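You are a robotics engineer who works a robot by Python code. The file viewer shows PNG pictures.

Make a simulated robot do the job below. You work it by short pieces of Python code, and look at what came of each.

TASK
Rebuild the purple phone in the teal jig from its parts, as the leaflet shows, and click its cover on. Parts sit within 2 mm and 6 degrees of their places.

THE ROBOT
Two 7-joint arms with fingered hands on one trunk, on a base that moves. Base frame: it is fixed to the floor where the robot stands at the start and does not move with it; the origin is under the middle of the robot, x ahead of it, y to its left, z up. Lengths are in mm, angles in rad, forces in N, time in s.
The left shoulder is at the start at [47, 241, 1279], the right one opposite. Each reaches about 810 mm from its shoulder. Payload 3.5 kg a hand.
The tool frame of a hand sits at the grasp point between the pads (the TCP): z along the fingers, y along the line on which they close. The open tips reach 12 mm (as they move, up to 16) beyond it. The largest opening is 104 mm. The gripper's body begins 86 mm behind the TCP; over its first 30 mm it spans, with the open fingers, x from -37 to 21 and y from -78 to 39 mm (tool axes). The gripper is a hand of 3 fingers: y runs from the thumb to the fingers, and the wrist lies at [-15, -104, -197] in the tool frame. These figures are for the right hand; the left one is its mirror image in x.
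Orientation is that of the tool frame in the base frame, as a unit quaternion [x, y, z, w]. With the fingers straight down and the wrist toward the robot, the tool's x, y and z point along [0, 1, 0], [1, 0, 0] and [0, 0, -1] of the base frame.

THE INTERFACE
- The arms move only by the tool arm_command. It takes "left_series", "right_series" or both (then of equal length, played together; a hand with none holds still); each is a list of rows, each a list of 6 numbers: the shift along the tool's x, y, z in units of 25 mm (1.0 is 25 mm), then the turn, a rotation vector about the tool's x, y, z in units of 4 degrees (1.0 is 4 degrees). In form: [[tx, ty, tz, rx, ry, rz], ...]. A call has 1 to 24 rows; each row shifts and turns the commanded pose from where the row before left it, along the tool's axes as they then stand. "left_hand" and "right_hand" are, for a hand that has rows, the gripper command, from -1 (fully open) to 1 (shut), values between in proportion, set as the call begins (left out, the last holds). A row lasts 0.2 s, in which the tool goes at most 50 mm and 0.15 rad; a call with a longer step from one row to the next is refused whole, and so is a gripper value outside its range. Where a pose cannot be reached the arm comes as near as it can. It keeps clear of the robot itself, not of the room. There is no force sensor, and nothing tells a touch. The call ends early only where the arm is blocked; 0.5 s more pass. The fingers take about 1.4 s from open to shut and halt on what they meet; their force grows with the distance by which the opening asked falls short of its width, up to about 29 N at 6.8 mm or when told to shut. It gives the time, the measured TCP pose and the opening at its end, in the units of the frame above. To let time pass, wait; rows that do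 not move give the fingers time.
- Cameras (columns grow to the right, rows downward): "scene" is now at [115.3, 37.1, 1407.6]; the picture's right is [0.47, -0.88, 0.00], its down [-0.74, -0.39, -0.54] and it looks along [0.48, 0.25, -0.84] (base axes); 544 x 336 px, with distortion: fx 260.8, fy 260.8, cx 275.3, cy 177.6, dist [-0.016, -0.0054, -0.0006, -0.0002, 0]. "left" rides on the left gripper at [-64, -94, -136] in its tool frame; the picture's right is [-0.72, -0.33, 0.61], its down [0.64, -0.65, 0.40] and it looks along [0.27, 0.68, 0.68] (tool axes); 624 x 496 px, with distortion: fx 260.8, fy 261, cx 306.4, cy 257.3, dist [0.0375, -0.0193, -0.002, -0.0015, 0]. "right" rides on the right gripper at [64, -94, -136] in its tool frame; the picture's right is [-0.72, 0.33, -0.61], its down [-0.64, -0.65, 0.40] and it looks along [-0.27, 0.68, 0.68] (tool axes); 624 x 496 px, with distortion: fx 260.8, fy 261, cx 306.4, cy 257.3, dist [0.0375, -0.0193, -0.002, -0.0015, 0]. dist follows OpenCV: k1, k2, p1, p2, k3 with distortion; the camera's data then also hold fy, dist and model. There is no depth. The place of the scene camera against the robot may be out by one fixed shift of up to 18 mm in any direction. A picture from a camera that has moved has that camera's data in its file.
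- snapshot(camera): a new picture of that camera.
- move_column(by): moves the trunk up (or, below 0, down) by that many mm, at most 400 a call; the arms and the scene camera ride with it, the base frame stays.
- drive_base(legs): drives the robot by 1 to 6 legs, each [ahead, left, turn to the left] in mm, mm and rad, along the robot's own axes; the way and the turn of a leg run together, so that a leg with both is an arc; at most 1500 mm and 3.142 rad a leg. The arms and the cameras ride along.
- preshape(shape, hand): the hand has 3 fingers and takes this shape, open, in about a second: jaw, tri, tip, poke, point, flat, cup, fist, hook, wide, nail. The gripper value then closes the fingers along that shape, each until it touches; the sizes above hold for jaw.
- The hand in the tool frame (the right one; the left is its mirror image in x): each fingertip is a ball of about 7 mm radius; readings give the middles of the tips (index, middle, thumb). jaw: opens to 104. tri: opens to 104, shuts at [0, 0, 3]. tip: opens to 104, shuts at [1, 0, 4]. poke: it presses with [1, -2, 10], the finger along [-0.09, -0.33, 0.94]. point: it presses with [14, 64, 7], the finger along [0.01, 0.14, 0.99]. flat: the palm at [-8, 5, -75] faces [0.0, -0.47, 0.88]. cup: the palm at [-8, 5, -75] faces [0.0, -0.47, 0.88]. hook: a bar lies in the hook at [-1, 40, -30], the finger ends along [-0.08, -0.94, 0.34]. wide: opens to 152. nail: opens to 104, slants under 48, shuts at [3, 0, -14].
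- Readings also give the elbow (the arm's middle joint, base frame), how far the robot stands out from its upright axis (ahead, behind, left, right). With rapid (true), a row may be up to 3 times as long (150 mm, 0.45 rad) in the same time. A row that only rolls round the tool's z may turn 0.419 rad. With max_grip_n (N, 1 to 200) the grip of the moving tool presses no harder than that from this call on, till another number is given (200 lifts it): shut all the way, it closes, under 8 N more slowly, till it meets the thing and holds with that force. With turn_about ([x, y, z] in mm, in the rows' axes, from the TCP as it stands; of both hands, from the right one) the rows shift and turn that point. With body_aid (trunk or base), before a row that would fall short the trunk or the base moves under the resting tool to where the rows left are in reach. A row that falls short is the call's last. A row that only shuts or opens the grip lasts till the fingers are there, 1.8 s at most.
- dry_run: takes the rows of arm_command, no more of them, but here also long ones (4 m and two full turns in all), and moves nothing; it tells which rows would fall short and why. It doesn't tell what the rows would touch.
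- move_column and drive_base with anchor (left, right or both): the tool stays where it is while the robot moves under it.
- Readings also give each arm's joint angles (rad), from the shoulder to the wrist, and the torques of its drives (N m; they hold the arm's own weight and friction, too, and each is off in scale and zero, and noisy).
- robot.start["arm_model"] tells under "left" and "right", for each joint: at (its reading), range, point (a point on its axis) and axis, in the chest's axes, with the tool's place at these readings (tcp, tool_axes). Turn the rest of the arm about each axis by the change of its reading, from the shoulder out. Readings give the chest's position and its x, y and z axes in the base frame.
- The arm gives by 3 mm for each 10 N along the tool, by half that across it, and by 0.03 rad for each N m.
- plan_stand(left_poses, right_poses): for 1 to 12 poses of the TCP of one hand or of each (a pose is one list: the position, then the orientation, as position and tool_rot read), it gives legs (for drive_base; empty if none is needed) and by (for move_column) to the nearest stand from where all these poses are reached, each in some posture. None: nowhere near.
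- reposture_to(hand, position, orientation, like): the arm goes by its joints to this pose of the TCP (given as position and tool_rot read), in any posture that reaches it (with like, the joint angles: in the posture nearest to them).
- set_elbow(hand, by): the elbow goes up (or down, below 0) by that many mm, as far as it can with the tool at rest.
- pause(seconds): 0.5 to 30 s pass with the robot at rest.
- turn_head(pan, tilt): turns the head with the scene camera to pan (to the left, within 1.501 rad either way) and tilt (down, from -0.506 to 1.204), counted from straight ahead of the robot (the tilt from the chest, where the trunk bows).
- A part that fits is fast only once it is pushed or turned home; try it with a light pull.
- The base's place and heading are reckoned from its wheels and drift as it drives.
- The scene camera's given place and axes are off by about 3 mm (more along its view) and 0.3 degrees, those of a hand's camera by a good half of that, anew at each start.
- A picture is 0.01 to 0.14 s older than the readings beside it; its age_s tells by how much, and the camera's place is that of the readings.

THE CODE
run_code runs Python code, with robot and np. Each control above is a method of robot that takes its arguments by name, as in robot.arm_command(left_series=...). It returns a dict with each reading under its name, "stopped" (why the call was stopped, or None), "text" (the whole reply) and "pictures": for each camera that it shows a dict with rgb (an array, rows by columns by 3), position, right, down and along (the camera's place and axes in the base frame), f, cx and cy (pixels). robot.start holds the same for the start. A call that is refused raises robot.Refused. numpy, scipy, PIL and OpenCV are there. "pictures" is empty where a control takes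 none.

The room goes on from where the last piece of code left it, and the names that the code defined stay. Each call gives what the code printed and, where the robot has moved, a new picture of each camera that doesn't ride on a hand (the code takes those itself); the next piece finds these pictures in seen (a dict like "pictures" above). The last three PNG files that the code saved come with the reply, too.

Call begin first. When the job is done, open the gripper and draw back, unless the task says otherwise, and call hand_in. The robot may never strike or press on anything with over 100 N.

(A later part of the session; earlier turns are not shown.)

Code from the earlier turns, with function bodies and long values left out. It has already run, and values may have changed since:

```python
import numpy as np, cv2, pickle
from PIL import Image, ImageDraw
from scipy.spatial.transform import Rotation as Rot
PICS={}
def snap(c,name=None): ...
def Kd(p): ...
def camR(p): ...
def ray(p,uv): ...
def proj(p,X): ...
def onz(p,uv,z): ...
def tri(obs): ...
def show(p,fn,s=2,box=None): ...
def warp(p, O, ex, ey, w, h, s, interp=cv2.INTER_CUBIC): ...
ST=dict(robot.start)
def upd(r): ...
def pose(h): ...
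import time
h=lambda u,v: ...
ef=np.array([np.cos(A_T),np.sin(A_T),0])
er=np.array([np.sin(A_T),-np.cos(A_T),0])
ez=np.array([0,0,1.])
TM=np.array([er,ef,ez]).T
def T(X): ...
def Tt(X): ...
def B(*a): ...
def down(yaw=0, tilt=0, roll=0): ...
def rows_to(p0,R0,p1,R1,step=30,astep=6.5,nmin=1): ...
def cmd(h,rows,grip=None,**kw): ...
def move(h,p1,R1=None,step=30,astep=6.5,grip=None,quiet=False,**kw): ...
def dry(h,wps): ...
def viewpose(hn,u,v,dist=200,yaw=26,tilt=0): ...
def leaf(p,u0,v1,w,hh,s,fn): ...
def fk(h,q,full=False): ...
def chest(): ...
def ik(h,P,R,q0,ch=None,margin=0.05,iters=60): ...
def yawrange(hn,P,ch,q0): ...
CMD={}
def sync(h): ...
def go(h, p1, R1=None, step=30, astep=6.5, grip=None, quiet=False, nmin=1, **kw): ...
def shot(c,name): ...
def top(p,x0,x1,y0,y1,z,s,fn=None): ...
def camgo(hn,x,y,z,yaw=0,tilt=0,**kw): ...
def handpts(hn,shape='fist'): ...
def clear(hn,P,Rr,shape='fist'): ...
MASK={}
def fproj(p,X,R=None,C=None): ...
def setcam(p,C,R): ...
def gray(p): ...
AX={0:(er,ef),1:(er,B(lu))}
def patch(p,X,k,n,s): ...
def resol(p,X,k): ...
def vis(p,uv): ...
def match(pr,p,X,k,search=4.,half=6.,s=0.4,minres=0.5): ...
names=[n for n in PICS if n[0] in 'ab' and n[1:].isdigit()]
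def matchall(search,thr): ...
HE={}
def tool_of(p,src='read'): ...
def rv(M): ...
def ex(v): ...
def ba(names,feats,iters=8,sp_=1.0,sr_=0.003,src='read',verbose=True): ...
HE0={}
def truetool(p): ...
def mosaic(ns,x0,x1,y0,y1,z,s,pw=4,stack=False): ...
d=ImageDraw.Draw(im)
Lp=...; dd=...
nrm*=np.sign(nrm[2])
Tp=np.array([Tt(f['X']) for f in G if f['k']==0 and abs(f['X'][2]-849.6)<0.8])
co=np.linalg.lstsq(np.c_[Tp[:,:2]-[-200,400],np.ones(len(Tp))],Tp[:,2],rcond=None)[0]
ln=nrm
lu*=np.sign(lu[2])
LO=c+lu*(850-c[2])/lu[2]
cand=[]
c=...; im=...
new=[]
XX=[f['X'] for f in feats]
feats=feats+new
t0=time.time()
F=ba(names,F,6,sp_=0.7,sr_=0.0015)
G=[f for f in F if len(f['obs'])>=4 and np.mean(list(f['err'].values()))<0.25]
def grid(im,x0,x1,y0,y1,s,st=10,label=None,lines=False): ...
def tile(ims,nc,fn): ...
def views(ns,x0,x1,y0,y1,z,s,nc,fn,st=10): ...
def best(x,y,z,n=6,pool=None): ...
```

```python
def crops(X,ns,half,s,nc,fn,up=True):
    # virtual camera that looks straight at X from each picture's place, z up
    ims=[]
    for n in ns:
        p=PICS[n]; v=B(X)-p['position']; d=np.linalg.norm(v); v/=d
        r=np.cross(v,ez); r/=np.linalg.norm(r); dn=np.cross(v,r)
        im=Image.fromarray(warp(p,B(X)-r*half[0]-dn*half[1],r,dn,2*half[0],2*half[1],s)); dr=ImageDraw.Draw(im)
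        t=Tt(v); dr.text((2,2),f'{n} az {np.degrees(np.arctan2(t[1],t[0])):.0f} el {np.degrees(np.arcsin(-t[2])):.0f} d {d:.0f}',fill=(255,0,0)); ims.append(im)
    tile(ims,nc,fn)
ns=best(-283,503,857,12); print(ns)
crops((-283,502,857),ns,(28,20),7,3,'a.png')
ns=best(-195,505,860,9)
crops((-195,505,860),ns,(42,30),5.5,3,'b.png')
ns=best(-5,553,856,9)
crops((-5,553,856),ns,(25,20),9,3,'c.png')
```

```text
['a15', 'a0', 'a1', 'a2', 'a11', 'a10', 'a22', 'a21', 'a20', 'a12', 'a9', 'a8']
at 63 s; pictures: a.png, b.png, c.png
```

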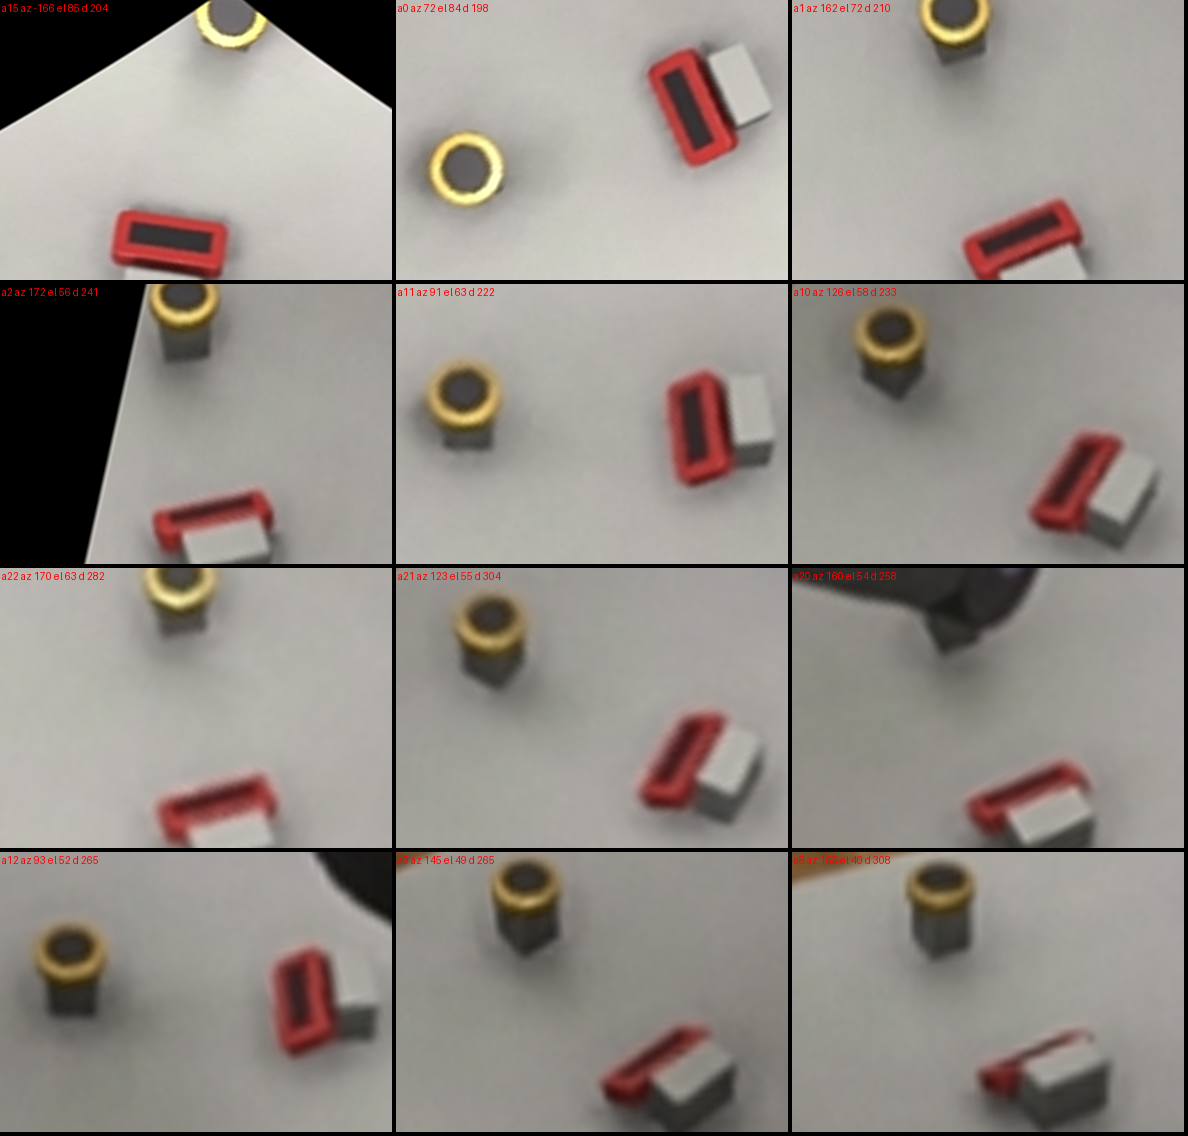

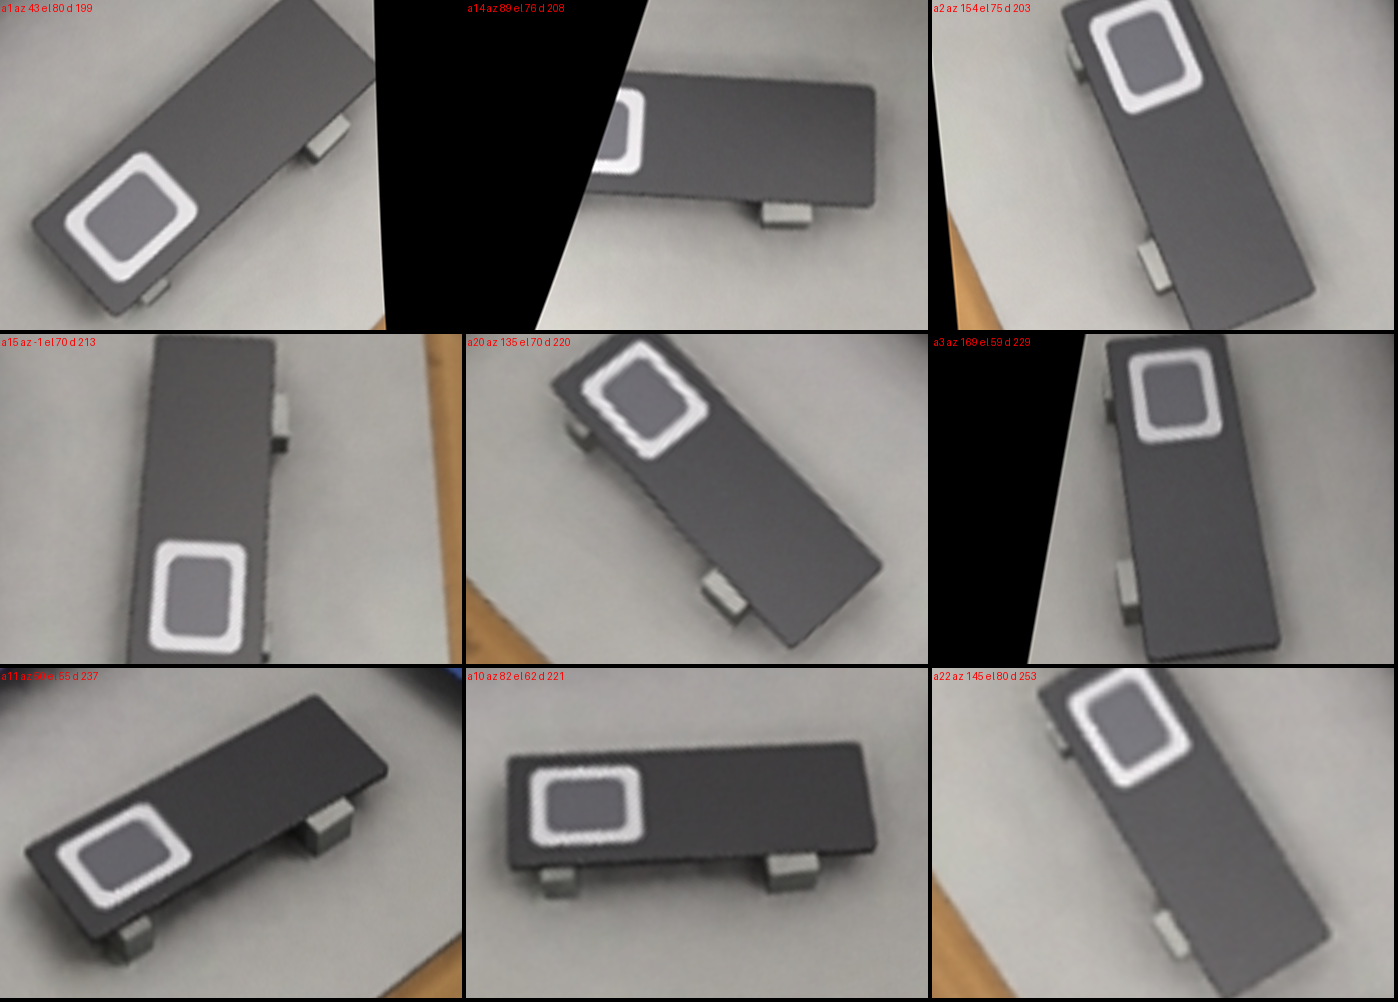

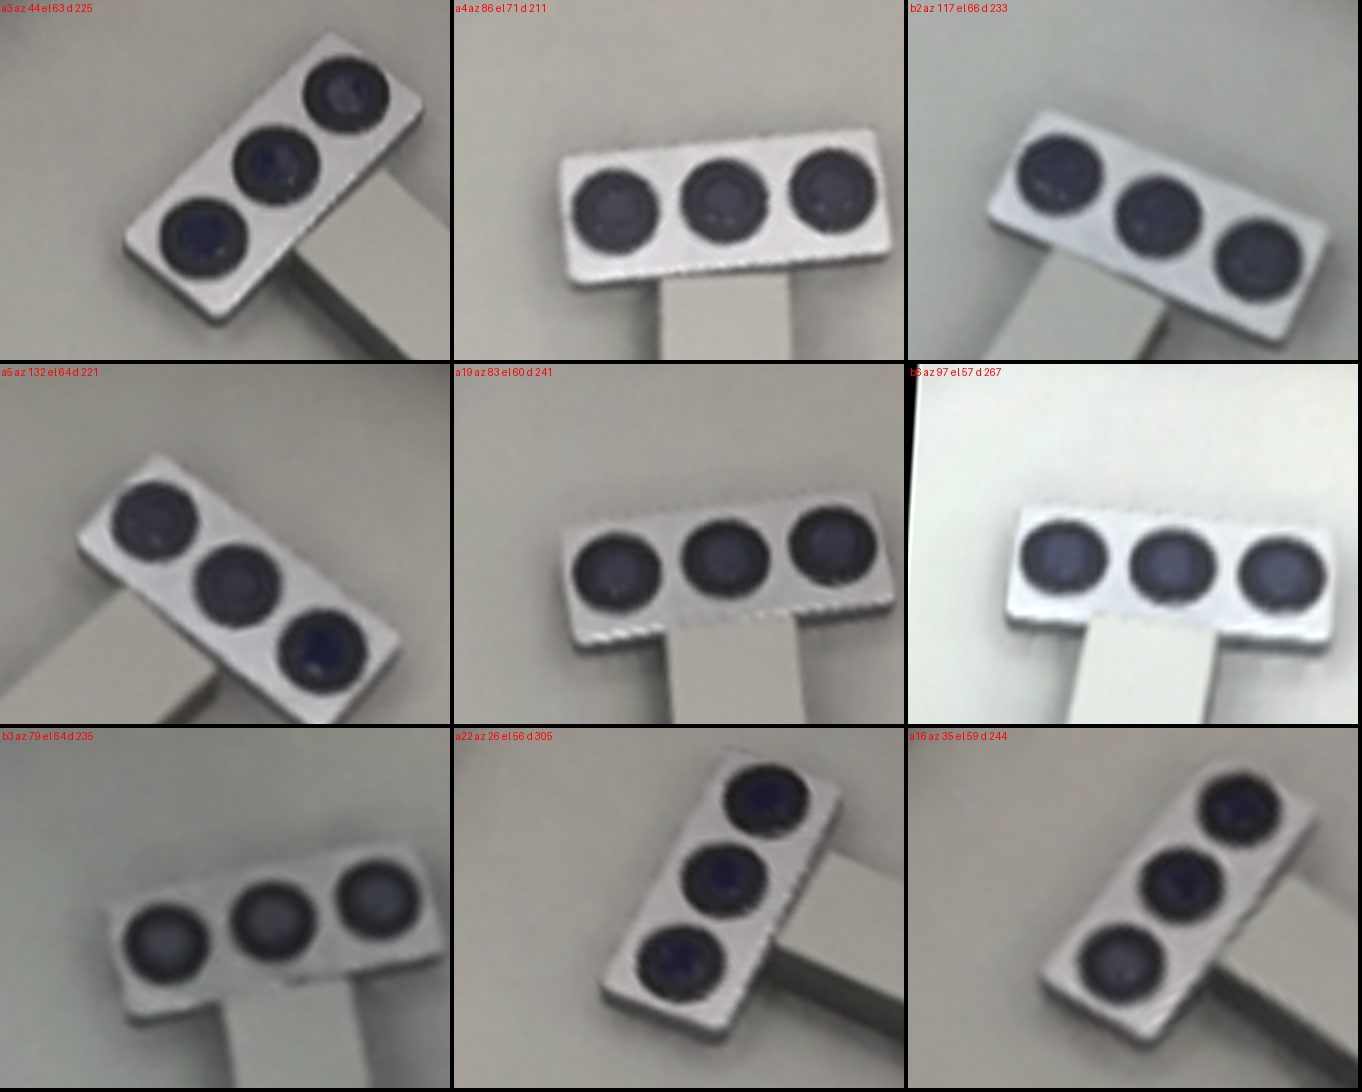

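```python
lib7=r'''
def register(p,G_=None,search=3.0,verbose=True,nmax=260):
    G_=G_ or GS; h=p['cam']; P,M=tool_of(p)
    C0=P+M@HE[h][0]; R0=M@HE[h][1]; setcam(p,C0,R0)
    XA=np.array([f['X'] for f in G_]); uv=fproj(p,XA); m=p.get('mask',MASK[h])
    ok=[i for i in range(len(G_)) if 6<uv[i,0]<618 and 6<uv[i,1]<490 and m[int(uv[i,1]),int(uv[i,0])]]
    ok.sort(key=lambda i:np.linalg.norm(XA[i]-C0)); ok=ok[:nmax]
    for ps,(se,th) in enumerate([(search,0.85),(1.6,0.88)]):
        X=[];U=[]
        for i in ok:
            f=G_[i]; mm=match(PICS[f['ref']],p,f['X'],f['k'],se,minres=0.45)
            if mm and mm[1]>th: X.append(f['X']);U.append(mm[0])
        if len(X)<4: print('register: only',len(X)); p['nreg']=len(X); return p
        X=np.array(X);U=np.array(U); C=p['position'].copy(); R=camR(p)
        for it in range(12):
            def fr(d):
                Rc=ex(d[3:])@R; Cc=C+d[:3]; Mt=Rc@HE[h][1].T
                return (fproj(p,X,Rc,Cc)-U),np.r_[(Cc-Mt@HE[h][0]-P)/0.8,rv(Mt@M.T)/0.002]
            r,q=fr(np.zeros(6)); e=np.linalg.norm(r,axis=1); cs=max(0.25,(3 if ps==0 else 0.6)*0.65**it); w=1/(1+(e/cs)**2)/0.25
            ds=[fr(1e-5*x) for x in np.eye(6)]
            J=np.stack([np.r_[((a-r)*w[:,None]).ravel(),b-q]/1e-5 for a,b in ds],1)
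            d=-np.linalg.lstsq(J,np.r_[(r*w[:,None]).ravel(),q],rcond=None)[0]
            C=C+d[:3]; R=ex(d[3:])@R
        setcam(p,C,R)
    Pt,Mt=truetool(p); p['nreg']=int((e<0.5).sum())
    if verbose: print(f'reg {h}: {p["nreg"]}/{len(X)} med {np.median(e):.2f} tcp',np.round(Tt(Pt),2),'vs read',T(Pt-P),'ypr',np.round(ypr(Mt),2))
    return p
def truetool(p):
    h=p['cam']; M=camR(p)@HE[h][1].T; return p['position']-M@HE[h][0],M
def ypr(M):
    D=down(0).as_matrix(); A=M@D.T; yaw=np.degrees(np.arctan2(A[1,0]-A[0,1],A[0,0]+A[1,1]))
    r=np.degrees(rv(down(yaw).as_matrix().T@M)); return np.array([yaw,r[0],r[1]])
def rs(c,name,**kw):
    p=shot(c,name); register(p,**kw)
    pickle.dump({k:v for k,v in p.items() if k!='_g'},open(f'pic_{name}.pkl','wb')); return p
def grip(h,g,n=1,**kw):
    r=cmd(h,[[0.]*6]*n,g,**kw); return r
'''
open('lib7.py','w').write(lib7); exec(lib7)
# static map: leave out the movable parts
def movable(X):
    x,y,z=Tt(X); return z>853.3 and -320<x<115 and ((470<y<648) or (x>-85 and 345<y<455))
GS=[f for f in G if f['k']==1 or not movable(f['X'])]; print(len(GS),sum(f['k'] for f in GS))
go('right',(20,450,960),down(40))
r=upd(robot.preshape(shape='nail',hand='left'))
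go('left',(-150,430,960),down(0))
NT=[]
for g in[-1,-0.6,-0.4,-0.2,0,0.1,0.2,0.3,0.4,0.5,0.6,0.7,0.8,0.9,1.0]:
    grip('left',g); NT.append((g,ST['left_grip_width'],ST['left_fingertips'])); print(NT[-1])
t0=time.time(); p=rs('left','n0'); q=rs('right','n0r'); print(time.time()-t0)
show(p,'a.png',2); show(q,'b.png',2)
```

```text
424 249
right at [ 20.3 449.1 962.9] err [ 0.3 -0.9  2.9] rot err [-0.07  0.32  0.19] w 0.0
left at [-152.2  430.1  961.1] err [-2.2  0.1  1.1] rot err [-0.25 -0.05  0.11] w 94.5
(-1, 94.5, [[-1.0, 55.3, 3.9], [8.7, -4.3, -47.2], [-0.6, -59.2, 2.3]])
(-0.6, 89.7, [[-0.1, 44.8, 5.7], [8.2, -3.2, -47.3], [0.2, -49.0, 3.5]])
(-0.4, 71.8, [[0.3, 40.7, 4.5], [8.0, -3.8, -47.1], [0.7, -41.2, 4.3]])
(-0.2, 64.7, [[0.4, 35.1, -1.1], [9.1, -4.0, -48.7], [-0.4, -35.3, -2.4]])
(0, 52.5, [[-0.2, 33.1, -10.7], [8.8, -4.0, -46.2], [0.2, -33.5, -12.4]])
(0.1, 45.8, [[-1.8, 30.3, -14.9], [9.5, -4.4, -48.4], [-1.4, -30.4, -13.9]])
(0.2, 41.7, [[-0.9, 28.1, -13.0], [8.9, -3.8, -47.2], [-0.8, -29.4, -14.9]])
(0.3, 35.1, [[-2.7, 24.6, -13.4], [8.9, -3.8, -47.2], [-1.9, -24.8, -15.1]])
(0.4, 32.2, [[-2.0, 22.3, -14.1], [8.9, -3.8, -47.2], [-2.4, -23.6, -15.4]])
(0.5, 26.0, [[-2.4, 19.1, -14.5], [8.9, -3.8, -47.2], [-1.6, -19.9, -15.8]])
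(0.6, 20.5, [[-3.2, 17.6, -13.5], [8.6, -4.3, -48.3], [-1.9, -18.0, -16.8]])
(0.7, 16.0, [[-3.2, 14.7, -13.3], [8.6, -4.7, -46.4], [-1.5, -15.0, -14.8]])
(0.8, 10.6, [[-3.0, 10.0, -15.5], [8.9, -4.0, -48.3], [-2.5, -11.4, -16.3]])
(0.9, 5.8, [[-3.9, 7.6, -13.7], [8.9, -4.0, -48.3], [-2.5, -10.0, -15.9]])
(1.0, 0.1, [[-4.1, 3.6, -13.8], [8.7, -4.3, -51.1], [-3.1, -4.9, -15.0]])
reg left: 188/197 med 0.09 tcp [-152.45  429.96  961.37] vs read [0.1 0.1 0.5] ypr [ 0.08  0.32 -0.03]
reg right: 156/163 med 0.11 tcp [ 20.81 449.07 962.71] vs read [ 0.3  0.2 -0.2] ypr [40.21 -0.02  0.28]
6.016219854354858
at 84 s; pictures: scene, a.png, b.png
```

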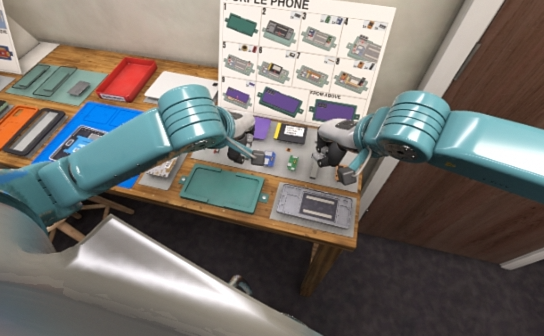

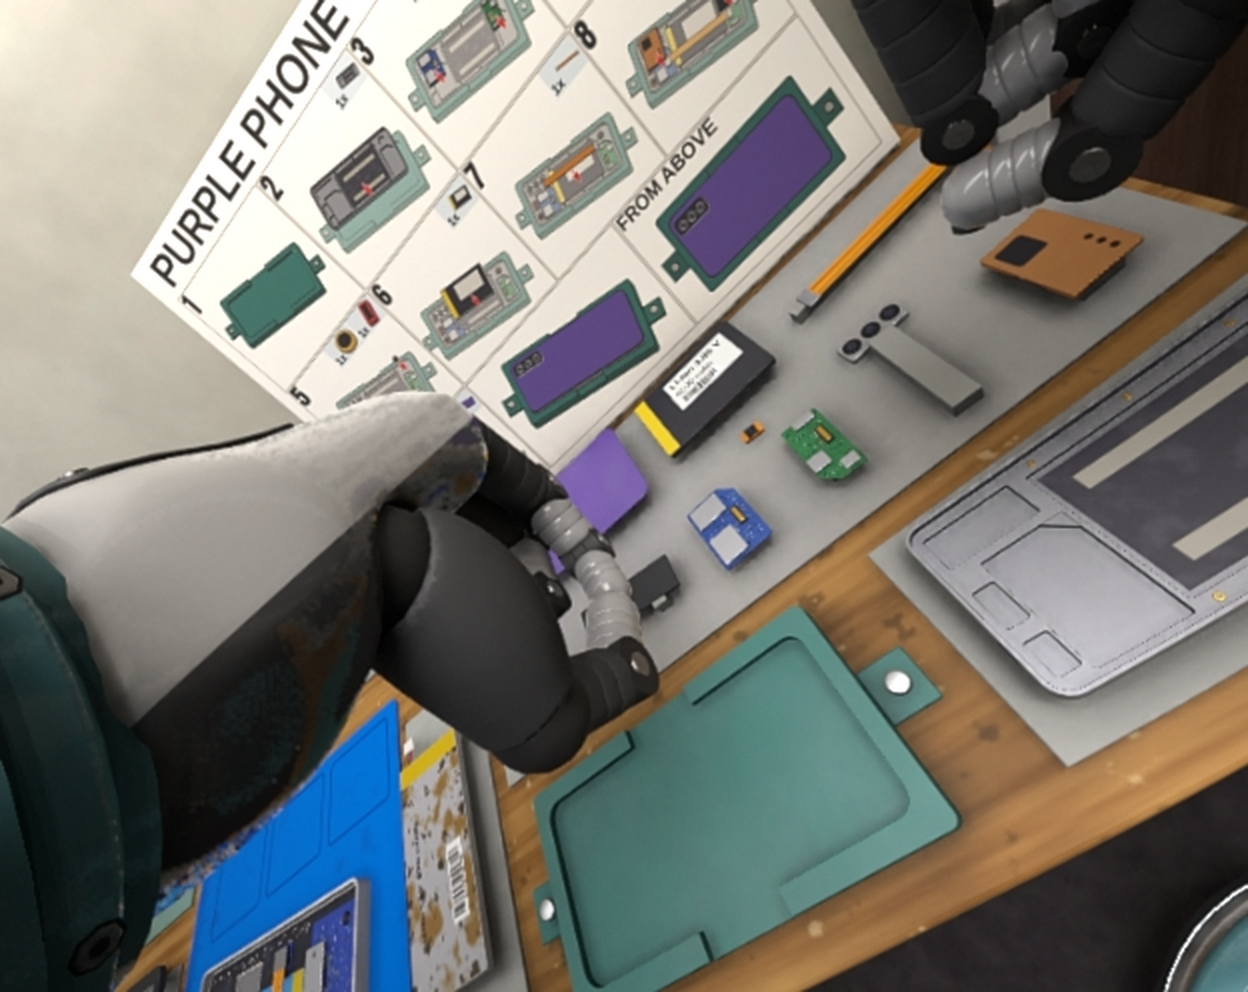

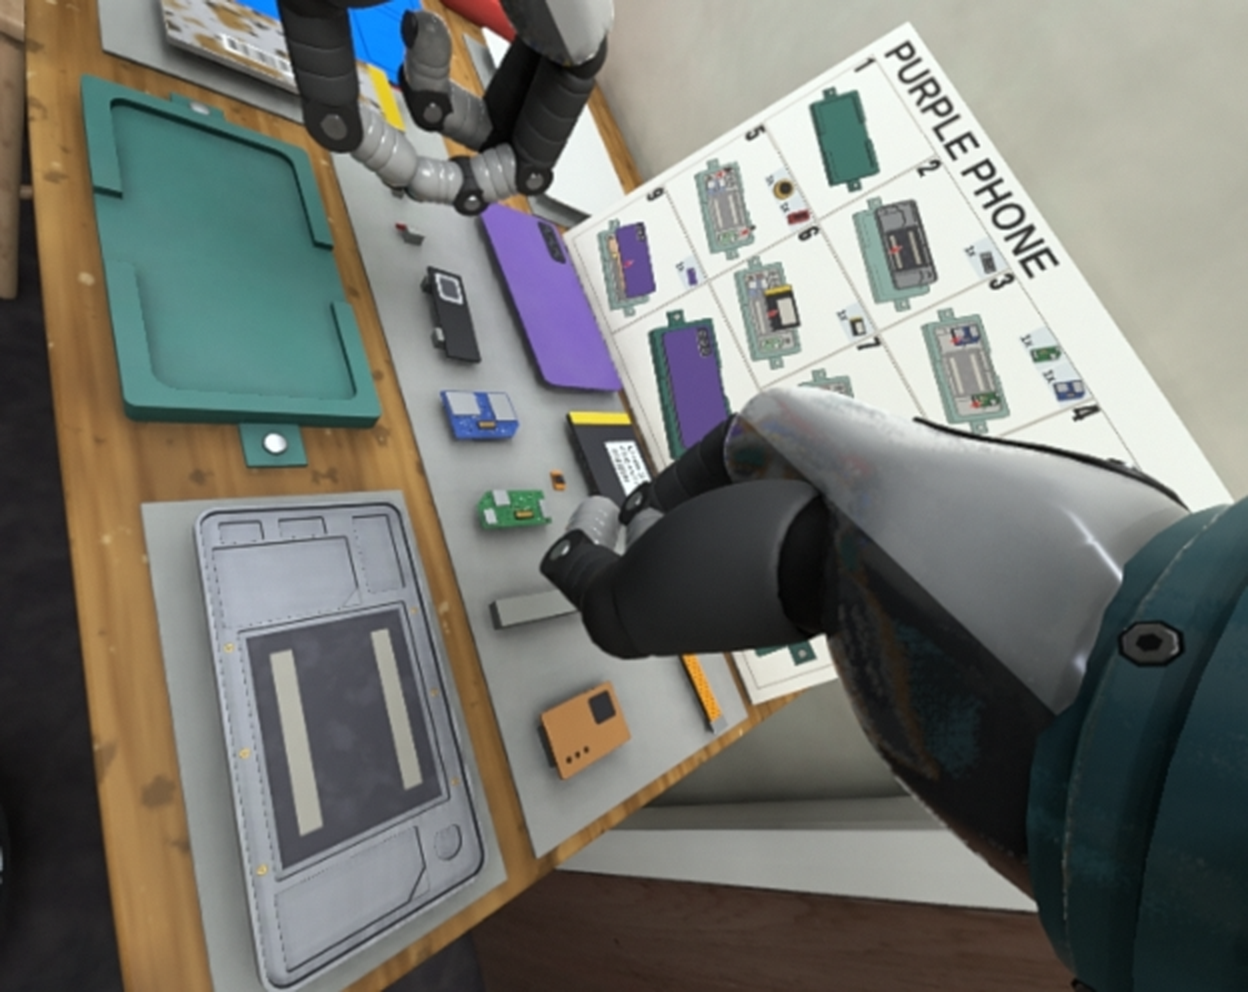

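```python
lib8=r'''
def spheres(h,P,R,shape='fist',elbow=None):
    s=[(-8,-50,-105,35),(-8,-15,-100,35),(-8,15,-90,32),(-15,-104,-197,58),(-12,-75,-150,48),(68,-100,-143,27),(40,-115,-170,25)]
    if shape=='fist': s+=[(0,0,-45,32),(12,-25,-38,22),(22,20,-22,13),(18,0,-22,13),(0,25,-55,20)]
    else: s+=[(0,45,-40,20),(0,-45,-40,20),(0,25,-15,14),(0,-25,-15,14),(0,50,-70,22),(0,-50,-70,22),(-8,0,-48,18)]
    s=np.array(s,float)
    if h=='left': s[:,0]*=-1
    c=P+R.apply(s[:,:3]); r=s[:,3]
    if elbow is not None:
        w=c[3]; c=np.r_[c,[w+(elbow-w)*t for t in(.2,.4,.6,.8,1)]]; r=np.r_[r,[50,50,52,58,62]]
    return c,r
def gap(a,b): return (np.linalg.norm(a[0][:,None]-b[0][None],axis=2)-a[1][:,None]-b[1][None]).min()
def roomgap(a):
    W=Tt(a[0]); r=a[1]
    dy=np.maximum(333-W[:,1],0); dx=np.maximum(W[:,0]-118,0); dz=np.maximum(W[:,2]-872,0)
    g1=np.sqrt(dx**2+dy**2+dz**2)-r
    return min(g1.min(),((W-LO)@ln-r).min())
def ikpath(h,P1,R1,q=None,n=6):
    P0,R0=CMD[h]; q=np.array(ST[h+'_joint angles']) if q is None else q; v=(R0.inv()*R1).as_rotvec()
    for t in np.arange(1,n+1)/n:
        q,e,el=ik(h,P0+(P1-P0)*t,R0*Rot.from_rotvec(v*t),q,margin=0.08)
        if e>1: return None
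    return q,el
def obs_cands(tgt,az,el,dist,lefts,mingap=25,pix=None,h='right'):
    # camera at tgt + dist*(az,el); az in table axes from the target, deg
    d=B(np.cos(np.radians(el))*np.cos(np.radians(az)),np.cos(np.radians(el))*np.sin(np.radians(az)),np.sin(np.radians(el)))
    C=B(tgt)+dist*d; out=[]
    for u,v in pix or [(110,110),(100,250),(200,110),(120,380),(320,90),(190,230)]:
        n=np.array([(u-306)/261,(v-257)/261,1]); 
        if h=='left': n[0]*=-1
        n=HE[h][1]@(n/np.linalg.norm(n))
        Ra=Rot.align_vectors([-d],[n])[0]
        for roll in range(0,360,15):
            R=Rot.from_rotvec(d*np.radians(roll))*Ra; P=C-R.apply(HE[h][0])
            s=spheres(h,P,R)
            if roomgap(s)<15 or min([gap(s,l) for l in lefts]+[999])<mingap: continue
            ang=(CMD[h][1].inv()*R).magnitude()
            if ang>2.2: continue
            r=ikpath(h,P,R)
            if r is None: continue
            s=spheres(h,P,R,elbow=r[1]); g=min([gap(s,l) for l in lefts]+[999])
            if g<mingap or roomgap(s)<15: continue
            out.append((round(np.degrees(ang)),round(g),round(roomgap(s)),(u,v),Tt(P),R,r[0]))
    out.sort(key=lambda o:o[0]); return out
'''
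open('lib8.py','w').write(lib8); exec(lib8)
PL,RL=B(-130,430,990),down(-0)
Ls=spheres('left',PL,RL,'nail',np.array(ST['left_elbow']))
for dist in(130,160,190):
    o=obs_cands((-130,430,1000),0,0,dist,[Ls],mingap=20); print(dist,len(o))
    for c in o[:5]: print(c[:5],c[6],ypr(c[5].as_matrix()))
```

```text
130 2
(50, 37, 81, (110, 110), array([-117.21,  556.86,  964.67])) [ 1.33 -0.32 -2.36  0.54 -2.01 -0.66 -2.33] [ 60.05 -45.26   6.46]
(58, 28, 99, (110, 110), array([-117.21,  561.68,  998.71])) [ 1.22 -0.16 -1.79  0.73 -2.52 -0.51 -2.59] [ 66.07 -52.02  -8.65]
160 5
(44, 60, 57, (110, 110), array([-87.21, 543.39, 933.04])) [ 1.31 -0.31 -2.49  0.48 -2.1  -0.7  -1.94] [ 54.27 -36.66  20.47]
(50, 48, 81, (110, 110), array([-87.21, 556.86, 964.67])) [ 1.38 -0.23 -2.36  0.67 -1.96 -0.68 -2.4 ] [ 60.05 -45.26   6.46]
(56, 26, 89, (200, 110), array([-99.41, 546.92, 974.25])) [ 1.47 -0.24 -2.37  0.78 -2.04 -0.64 -2.64] [ 76.02 -40.79 -13.85]
(58, 38, 99, (110, 110), array([-87.21, 561.68, 998.71])) [ 1.24 -0.07 -1.81  0.83 -2.48 -0.52 -2.61] [ 66.07 -52.02  -8.65]
(69, 24, 96, (110, 110), array([ -87.21,  557.53, 1032.83])) [ 1.12 -0.   -1.52  0.96 -2.78 -0.49 -2.78] [ 72.54 -56.68 -24.8 ]
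190 14
(44, 75, 57, (110, 110), array([-57.21, 543.39, 933.04])) [ 1.37 -0.22 -2.49  0.6  -2.06 -0.72 -2.01] [ 54.27 -36.66  20.47]
(48, 53, 67, (200, 110), array([-69.41, 536.27, 944.87])) [ 1.43 -0.24 -2.49  0.65 -2.18 -0.74 -2.22] [ 71.15 -36.72   1.65]
(50, 65, 81, (110, 110), array([-57.21, 556.86, 964.67])) [ 1.41 -0.15 -2.36  0.76 -1.96 -0.7  -2.43] [ 60.05 -45.26   6.46]
(54, 35, 55, (320, 90), array([-66.79, 527.73, 926.16])) [ 1.54 -0.28 -2.49  0.77 -2.49 -0.56 -2.29] [ 87.86 -19.88 -16.77]
(56, 42, 89, (200, 110), array([-69.41, 546.92, 974.25])) [ 1.5  -0.15 -2.36  0.86 -2.05 -0.66 -2.67] [ 76.02 -40.79 -13.85]
at 84 s; pictures: none, as the robot has not moved
```

```python
lib9=r'''
SHAPE={'left':'nail','right':'fist'}
def cur(h): return spheres(h,*pose(h),SHAPE[h],np.array(ST[h+'_elbow']))
def pathgap(h,P1,R1,n=8):
    o='left' if h=='right' else 'right'; other=cur(o)
    P0,R0=CMD[h]; P1=B(P1); q=np.array(ST[h+'_joint angles']); v=(R0.inv()*R1).as_rotvec(); g=[];rg=[]
    for t in np.arange(1,n+1)/n:
        P=P0+(P1-P0)*t; R=R0*Rot.from_rotvec(v*t); q,e,el=ik(h,P,R,q,margin=0.0)
        s=spheres(h,P,R,SHAPE[h],el); g.append(gap(s,other)); rg.append(roomgap(s))
    return round(min(g)),round(min(rg))
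def sgo(h,P1,R1=None,mingap=15,minroom=10,**kw):
    if R1 is None: R1=CMD[h][1]
    g=pathgap(h,P1,R1)
    if g[0]<mingap or g[1]<minroom: raise RuntimeError(f'path too close {g}')
    p0,R0=CMD[h]
    t=robot.dry_run(**{h+'_series':rows_to(p0,R0,B(P1),R1,step=60,astep=12)})['text']
    if 'every row' not in t: raise RuntimeError(t)
    return go(h,P1,R1,**kw)
def side(p,PM,x,y0,y1,z0,z1,s,st=5,label=None):
    # view on the plane tool-x = x of a hand at pose PM: right = tool y, down = tool z
    P,M=PM; im=warp(p,P+M@np.array([x,y0,z0]),M[:,1],M[:,2],y1-y0,z1-z0,s)
    return grid(im,y0,y1,-z1,-z0,s,st,label)
'''
open('lib9.py','w').write(lib9); exec(lib9)
o=obs_cands((-130,430,1000),0,0,130,[Ls],mingap=20)[0]
sgo('left',(-170,430,990),down(0))
sgo('right',o[4],o[5])
sgo('left',(-130,430,990),down(0))
ims=[]
q=rs('right','n1r')
for i,g in enumerate([1.0,0.8,0.6,0.4,0.15,-0.15,-0.5,-0.7]):
    grip('left',g,2); p=rs('left',f'n1_{i}',verbose=(i==0),nmax=100); q2=shot('right',f'n1r_{i}'); setcam(q2,q['position'],camR(q))
    ims.append(side(q2,truetool(p),-2,-65,65,-35,20,5.3,label=f'g {g} w {ST["left_grip_width"]}'))
tile(ims,2,'a.png'); show(q,'b.png',2)
```

```text
left at [-172.9  430.9  991. ] err [-2.9  0.9  1. ] rot err [-0.34 -0.12  0.11] w 0.1
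right at [-118.1  555.5  968.2] err [-0.9 -1.4  3.5] rot err [0.15 0.41 0.26] w 0.0
left at [-130.1  430.6  991.7] err [-0.1  0.6  1.7] rot err [-0.25 -0.05  0.11] w 0.1
reg right: 50/51 med 0.10 tcp [-117.62  556.53  967.98] vs read [ 0.9  0.8 -0. ] ypr [ 60.1  -45.54   6.47]
reg left: 57/68 med 0.13 tcp [-131.08  430.6   991.47] vs read [-0.8 -0.1 -0.3] ypr [ 0.1   0.34 -0.03]
at 99 s; pictures: scene, a.png, b.png
```

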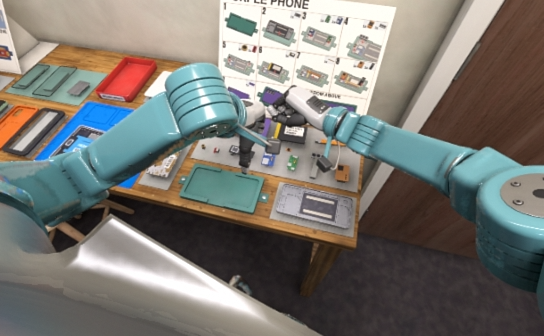

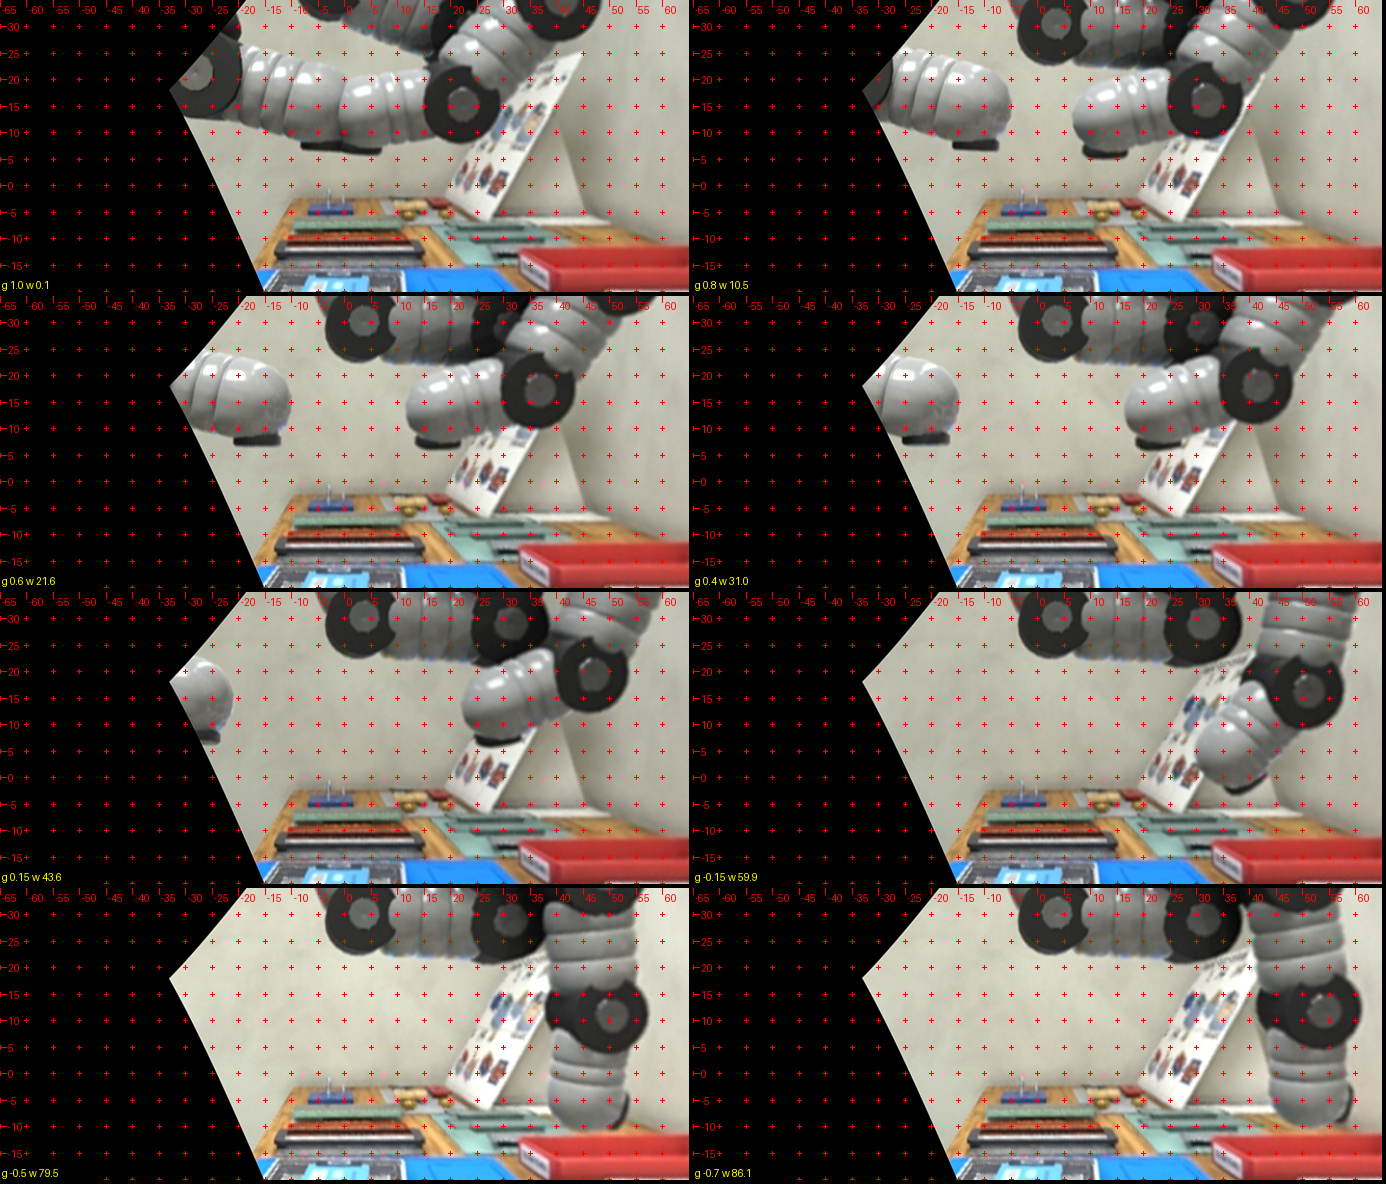

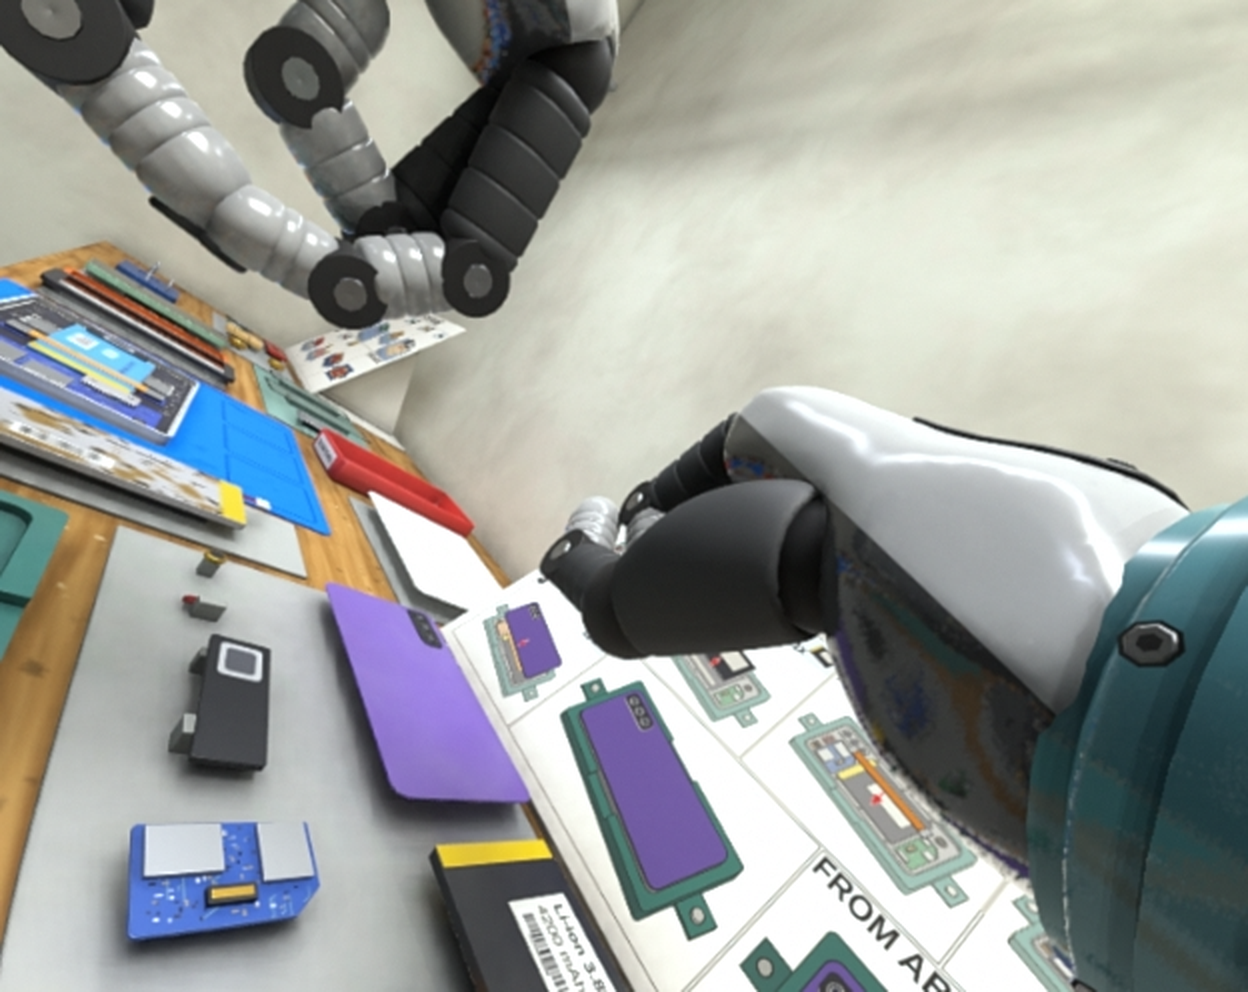

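```python
def views2(specs,s,nc,fn,st=10):
    ims=[]
    for n,x0,x1,y0,y1,z in specs:
        ims.append(grid(top(PICS[n],x0,x1,y0,y1,z,s),x0,x1,y0,y1,s,st,f'{n} z{z} cam {T(PICS[n]["position"])}'))
    tile(ims,nc,fn)
views2([('a1',-325,-135,550,660,866.2),('a14',-325,-135,550,660,866.2)],7,1,'a.png')
views2([('a3',-140,130,560,660,866.1),('a4',-140,130,560,660,863.1),('a5',-140,130,560,660,863.1)],5,1,'b.png')
views2([('a2',-150,-95,470,545,864.2),('a3',-85,-30,470,545,864.2),('a5',35,90,470,545,864.8),('a3',-150,-95,470,545,864.2),('a4',-85,-30,470,545,864.2),('b2',35,90,470,545,864.8)],8.5,3,'c.png',5)
```

```text
at 99 s; pictures: a.png, b.png, c.png
```

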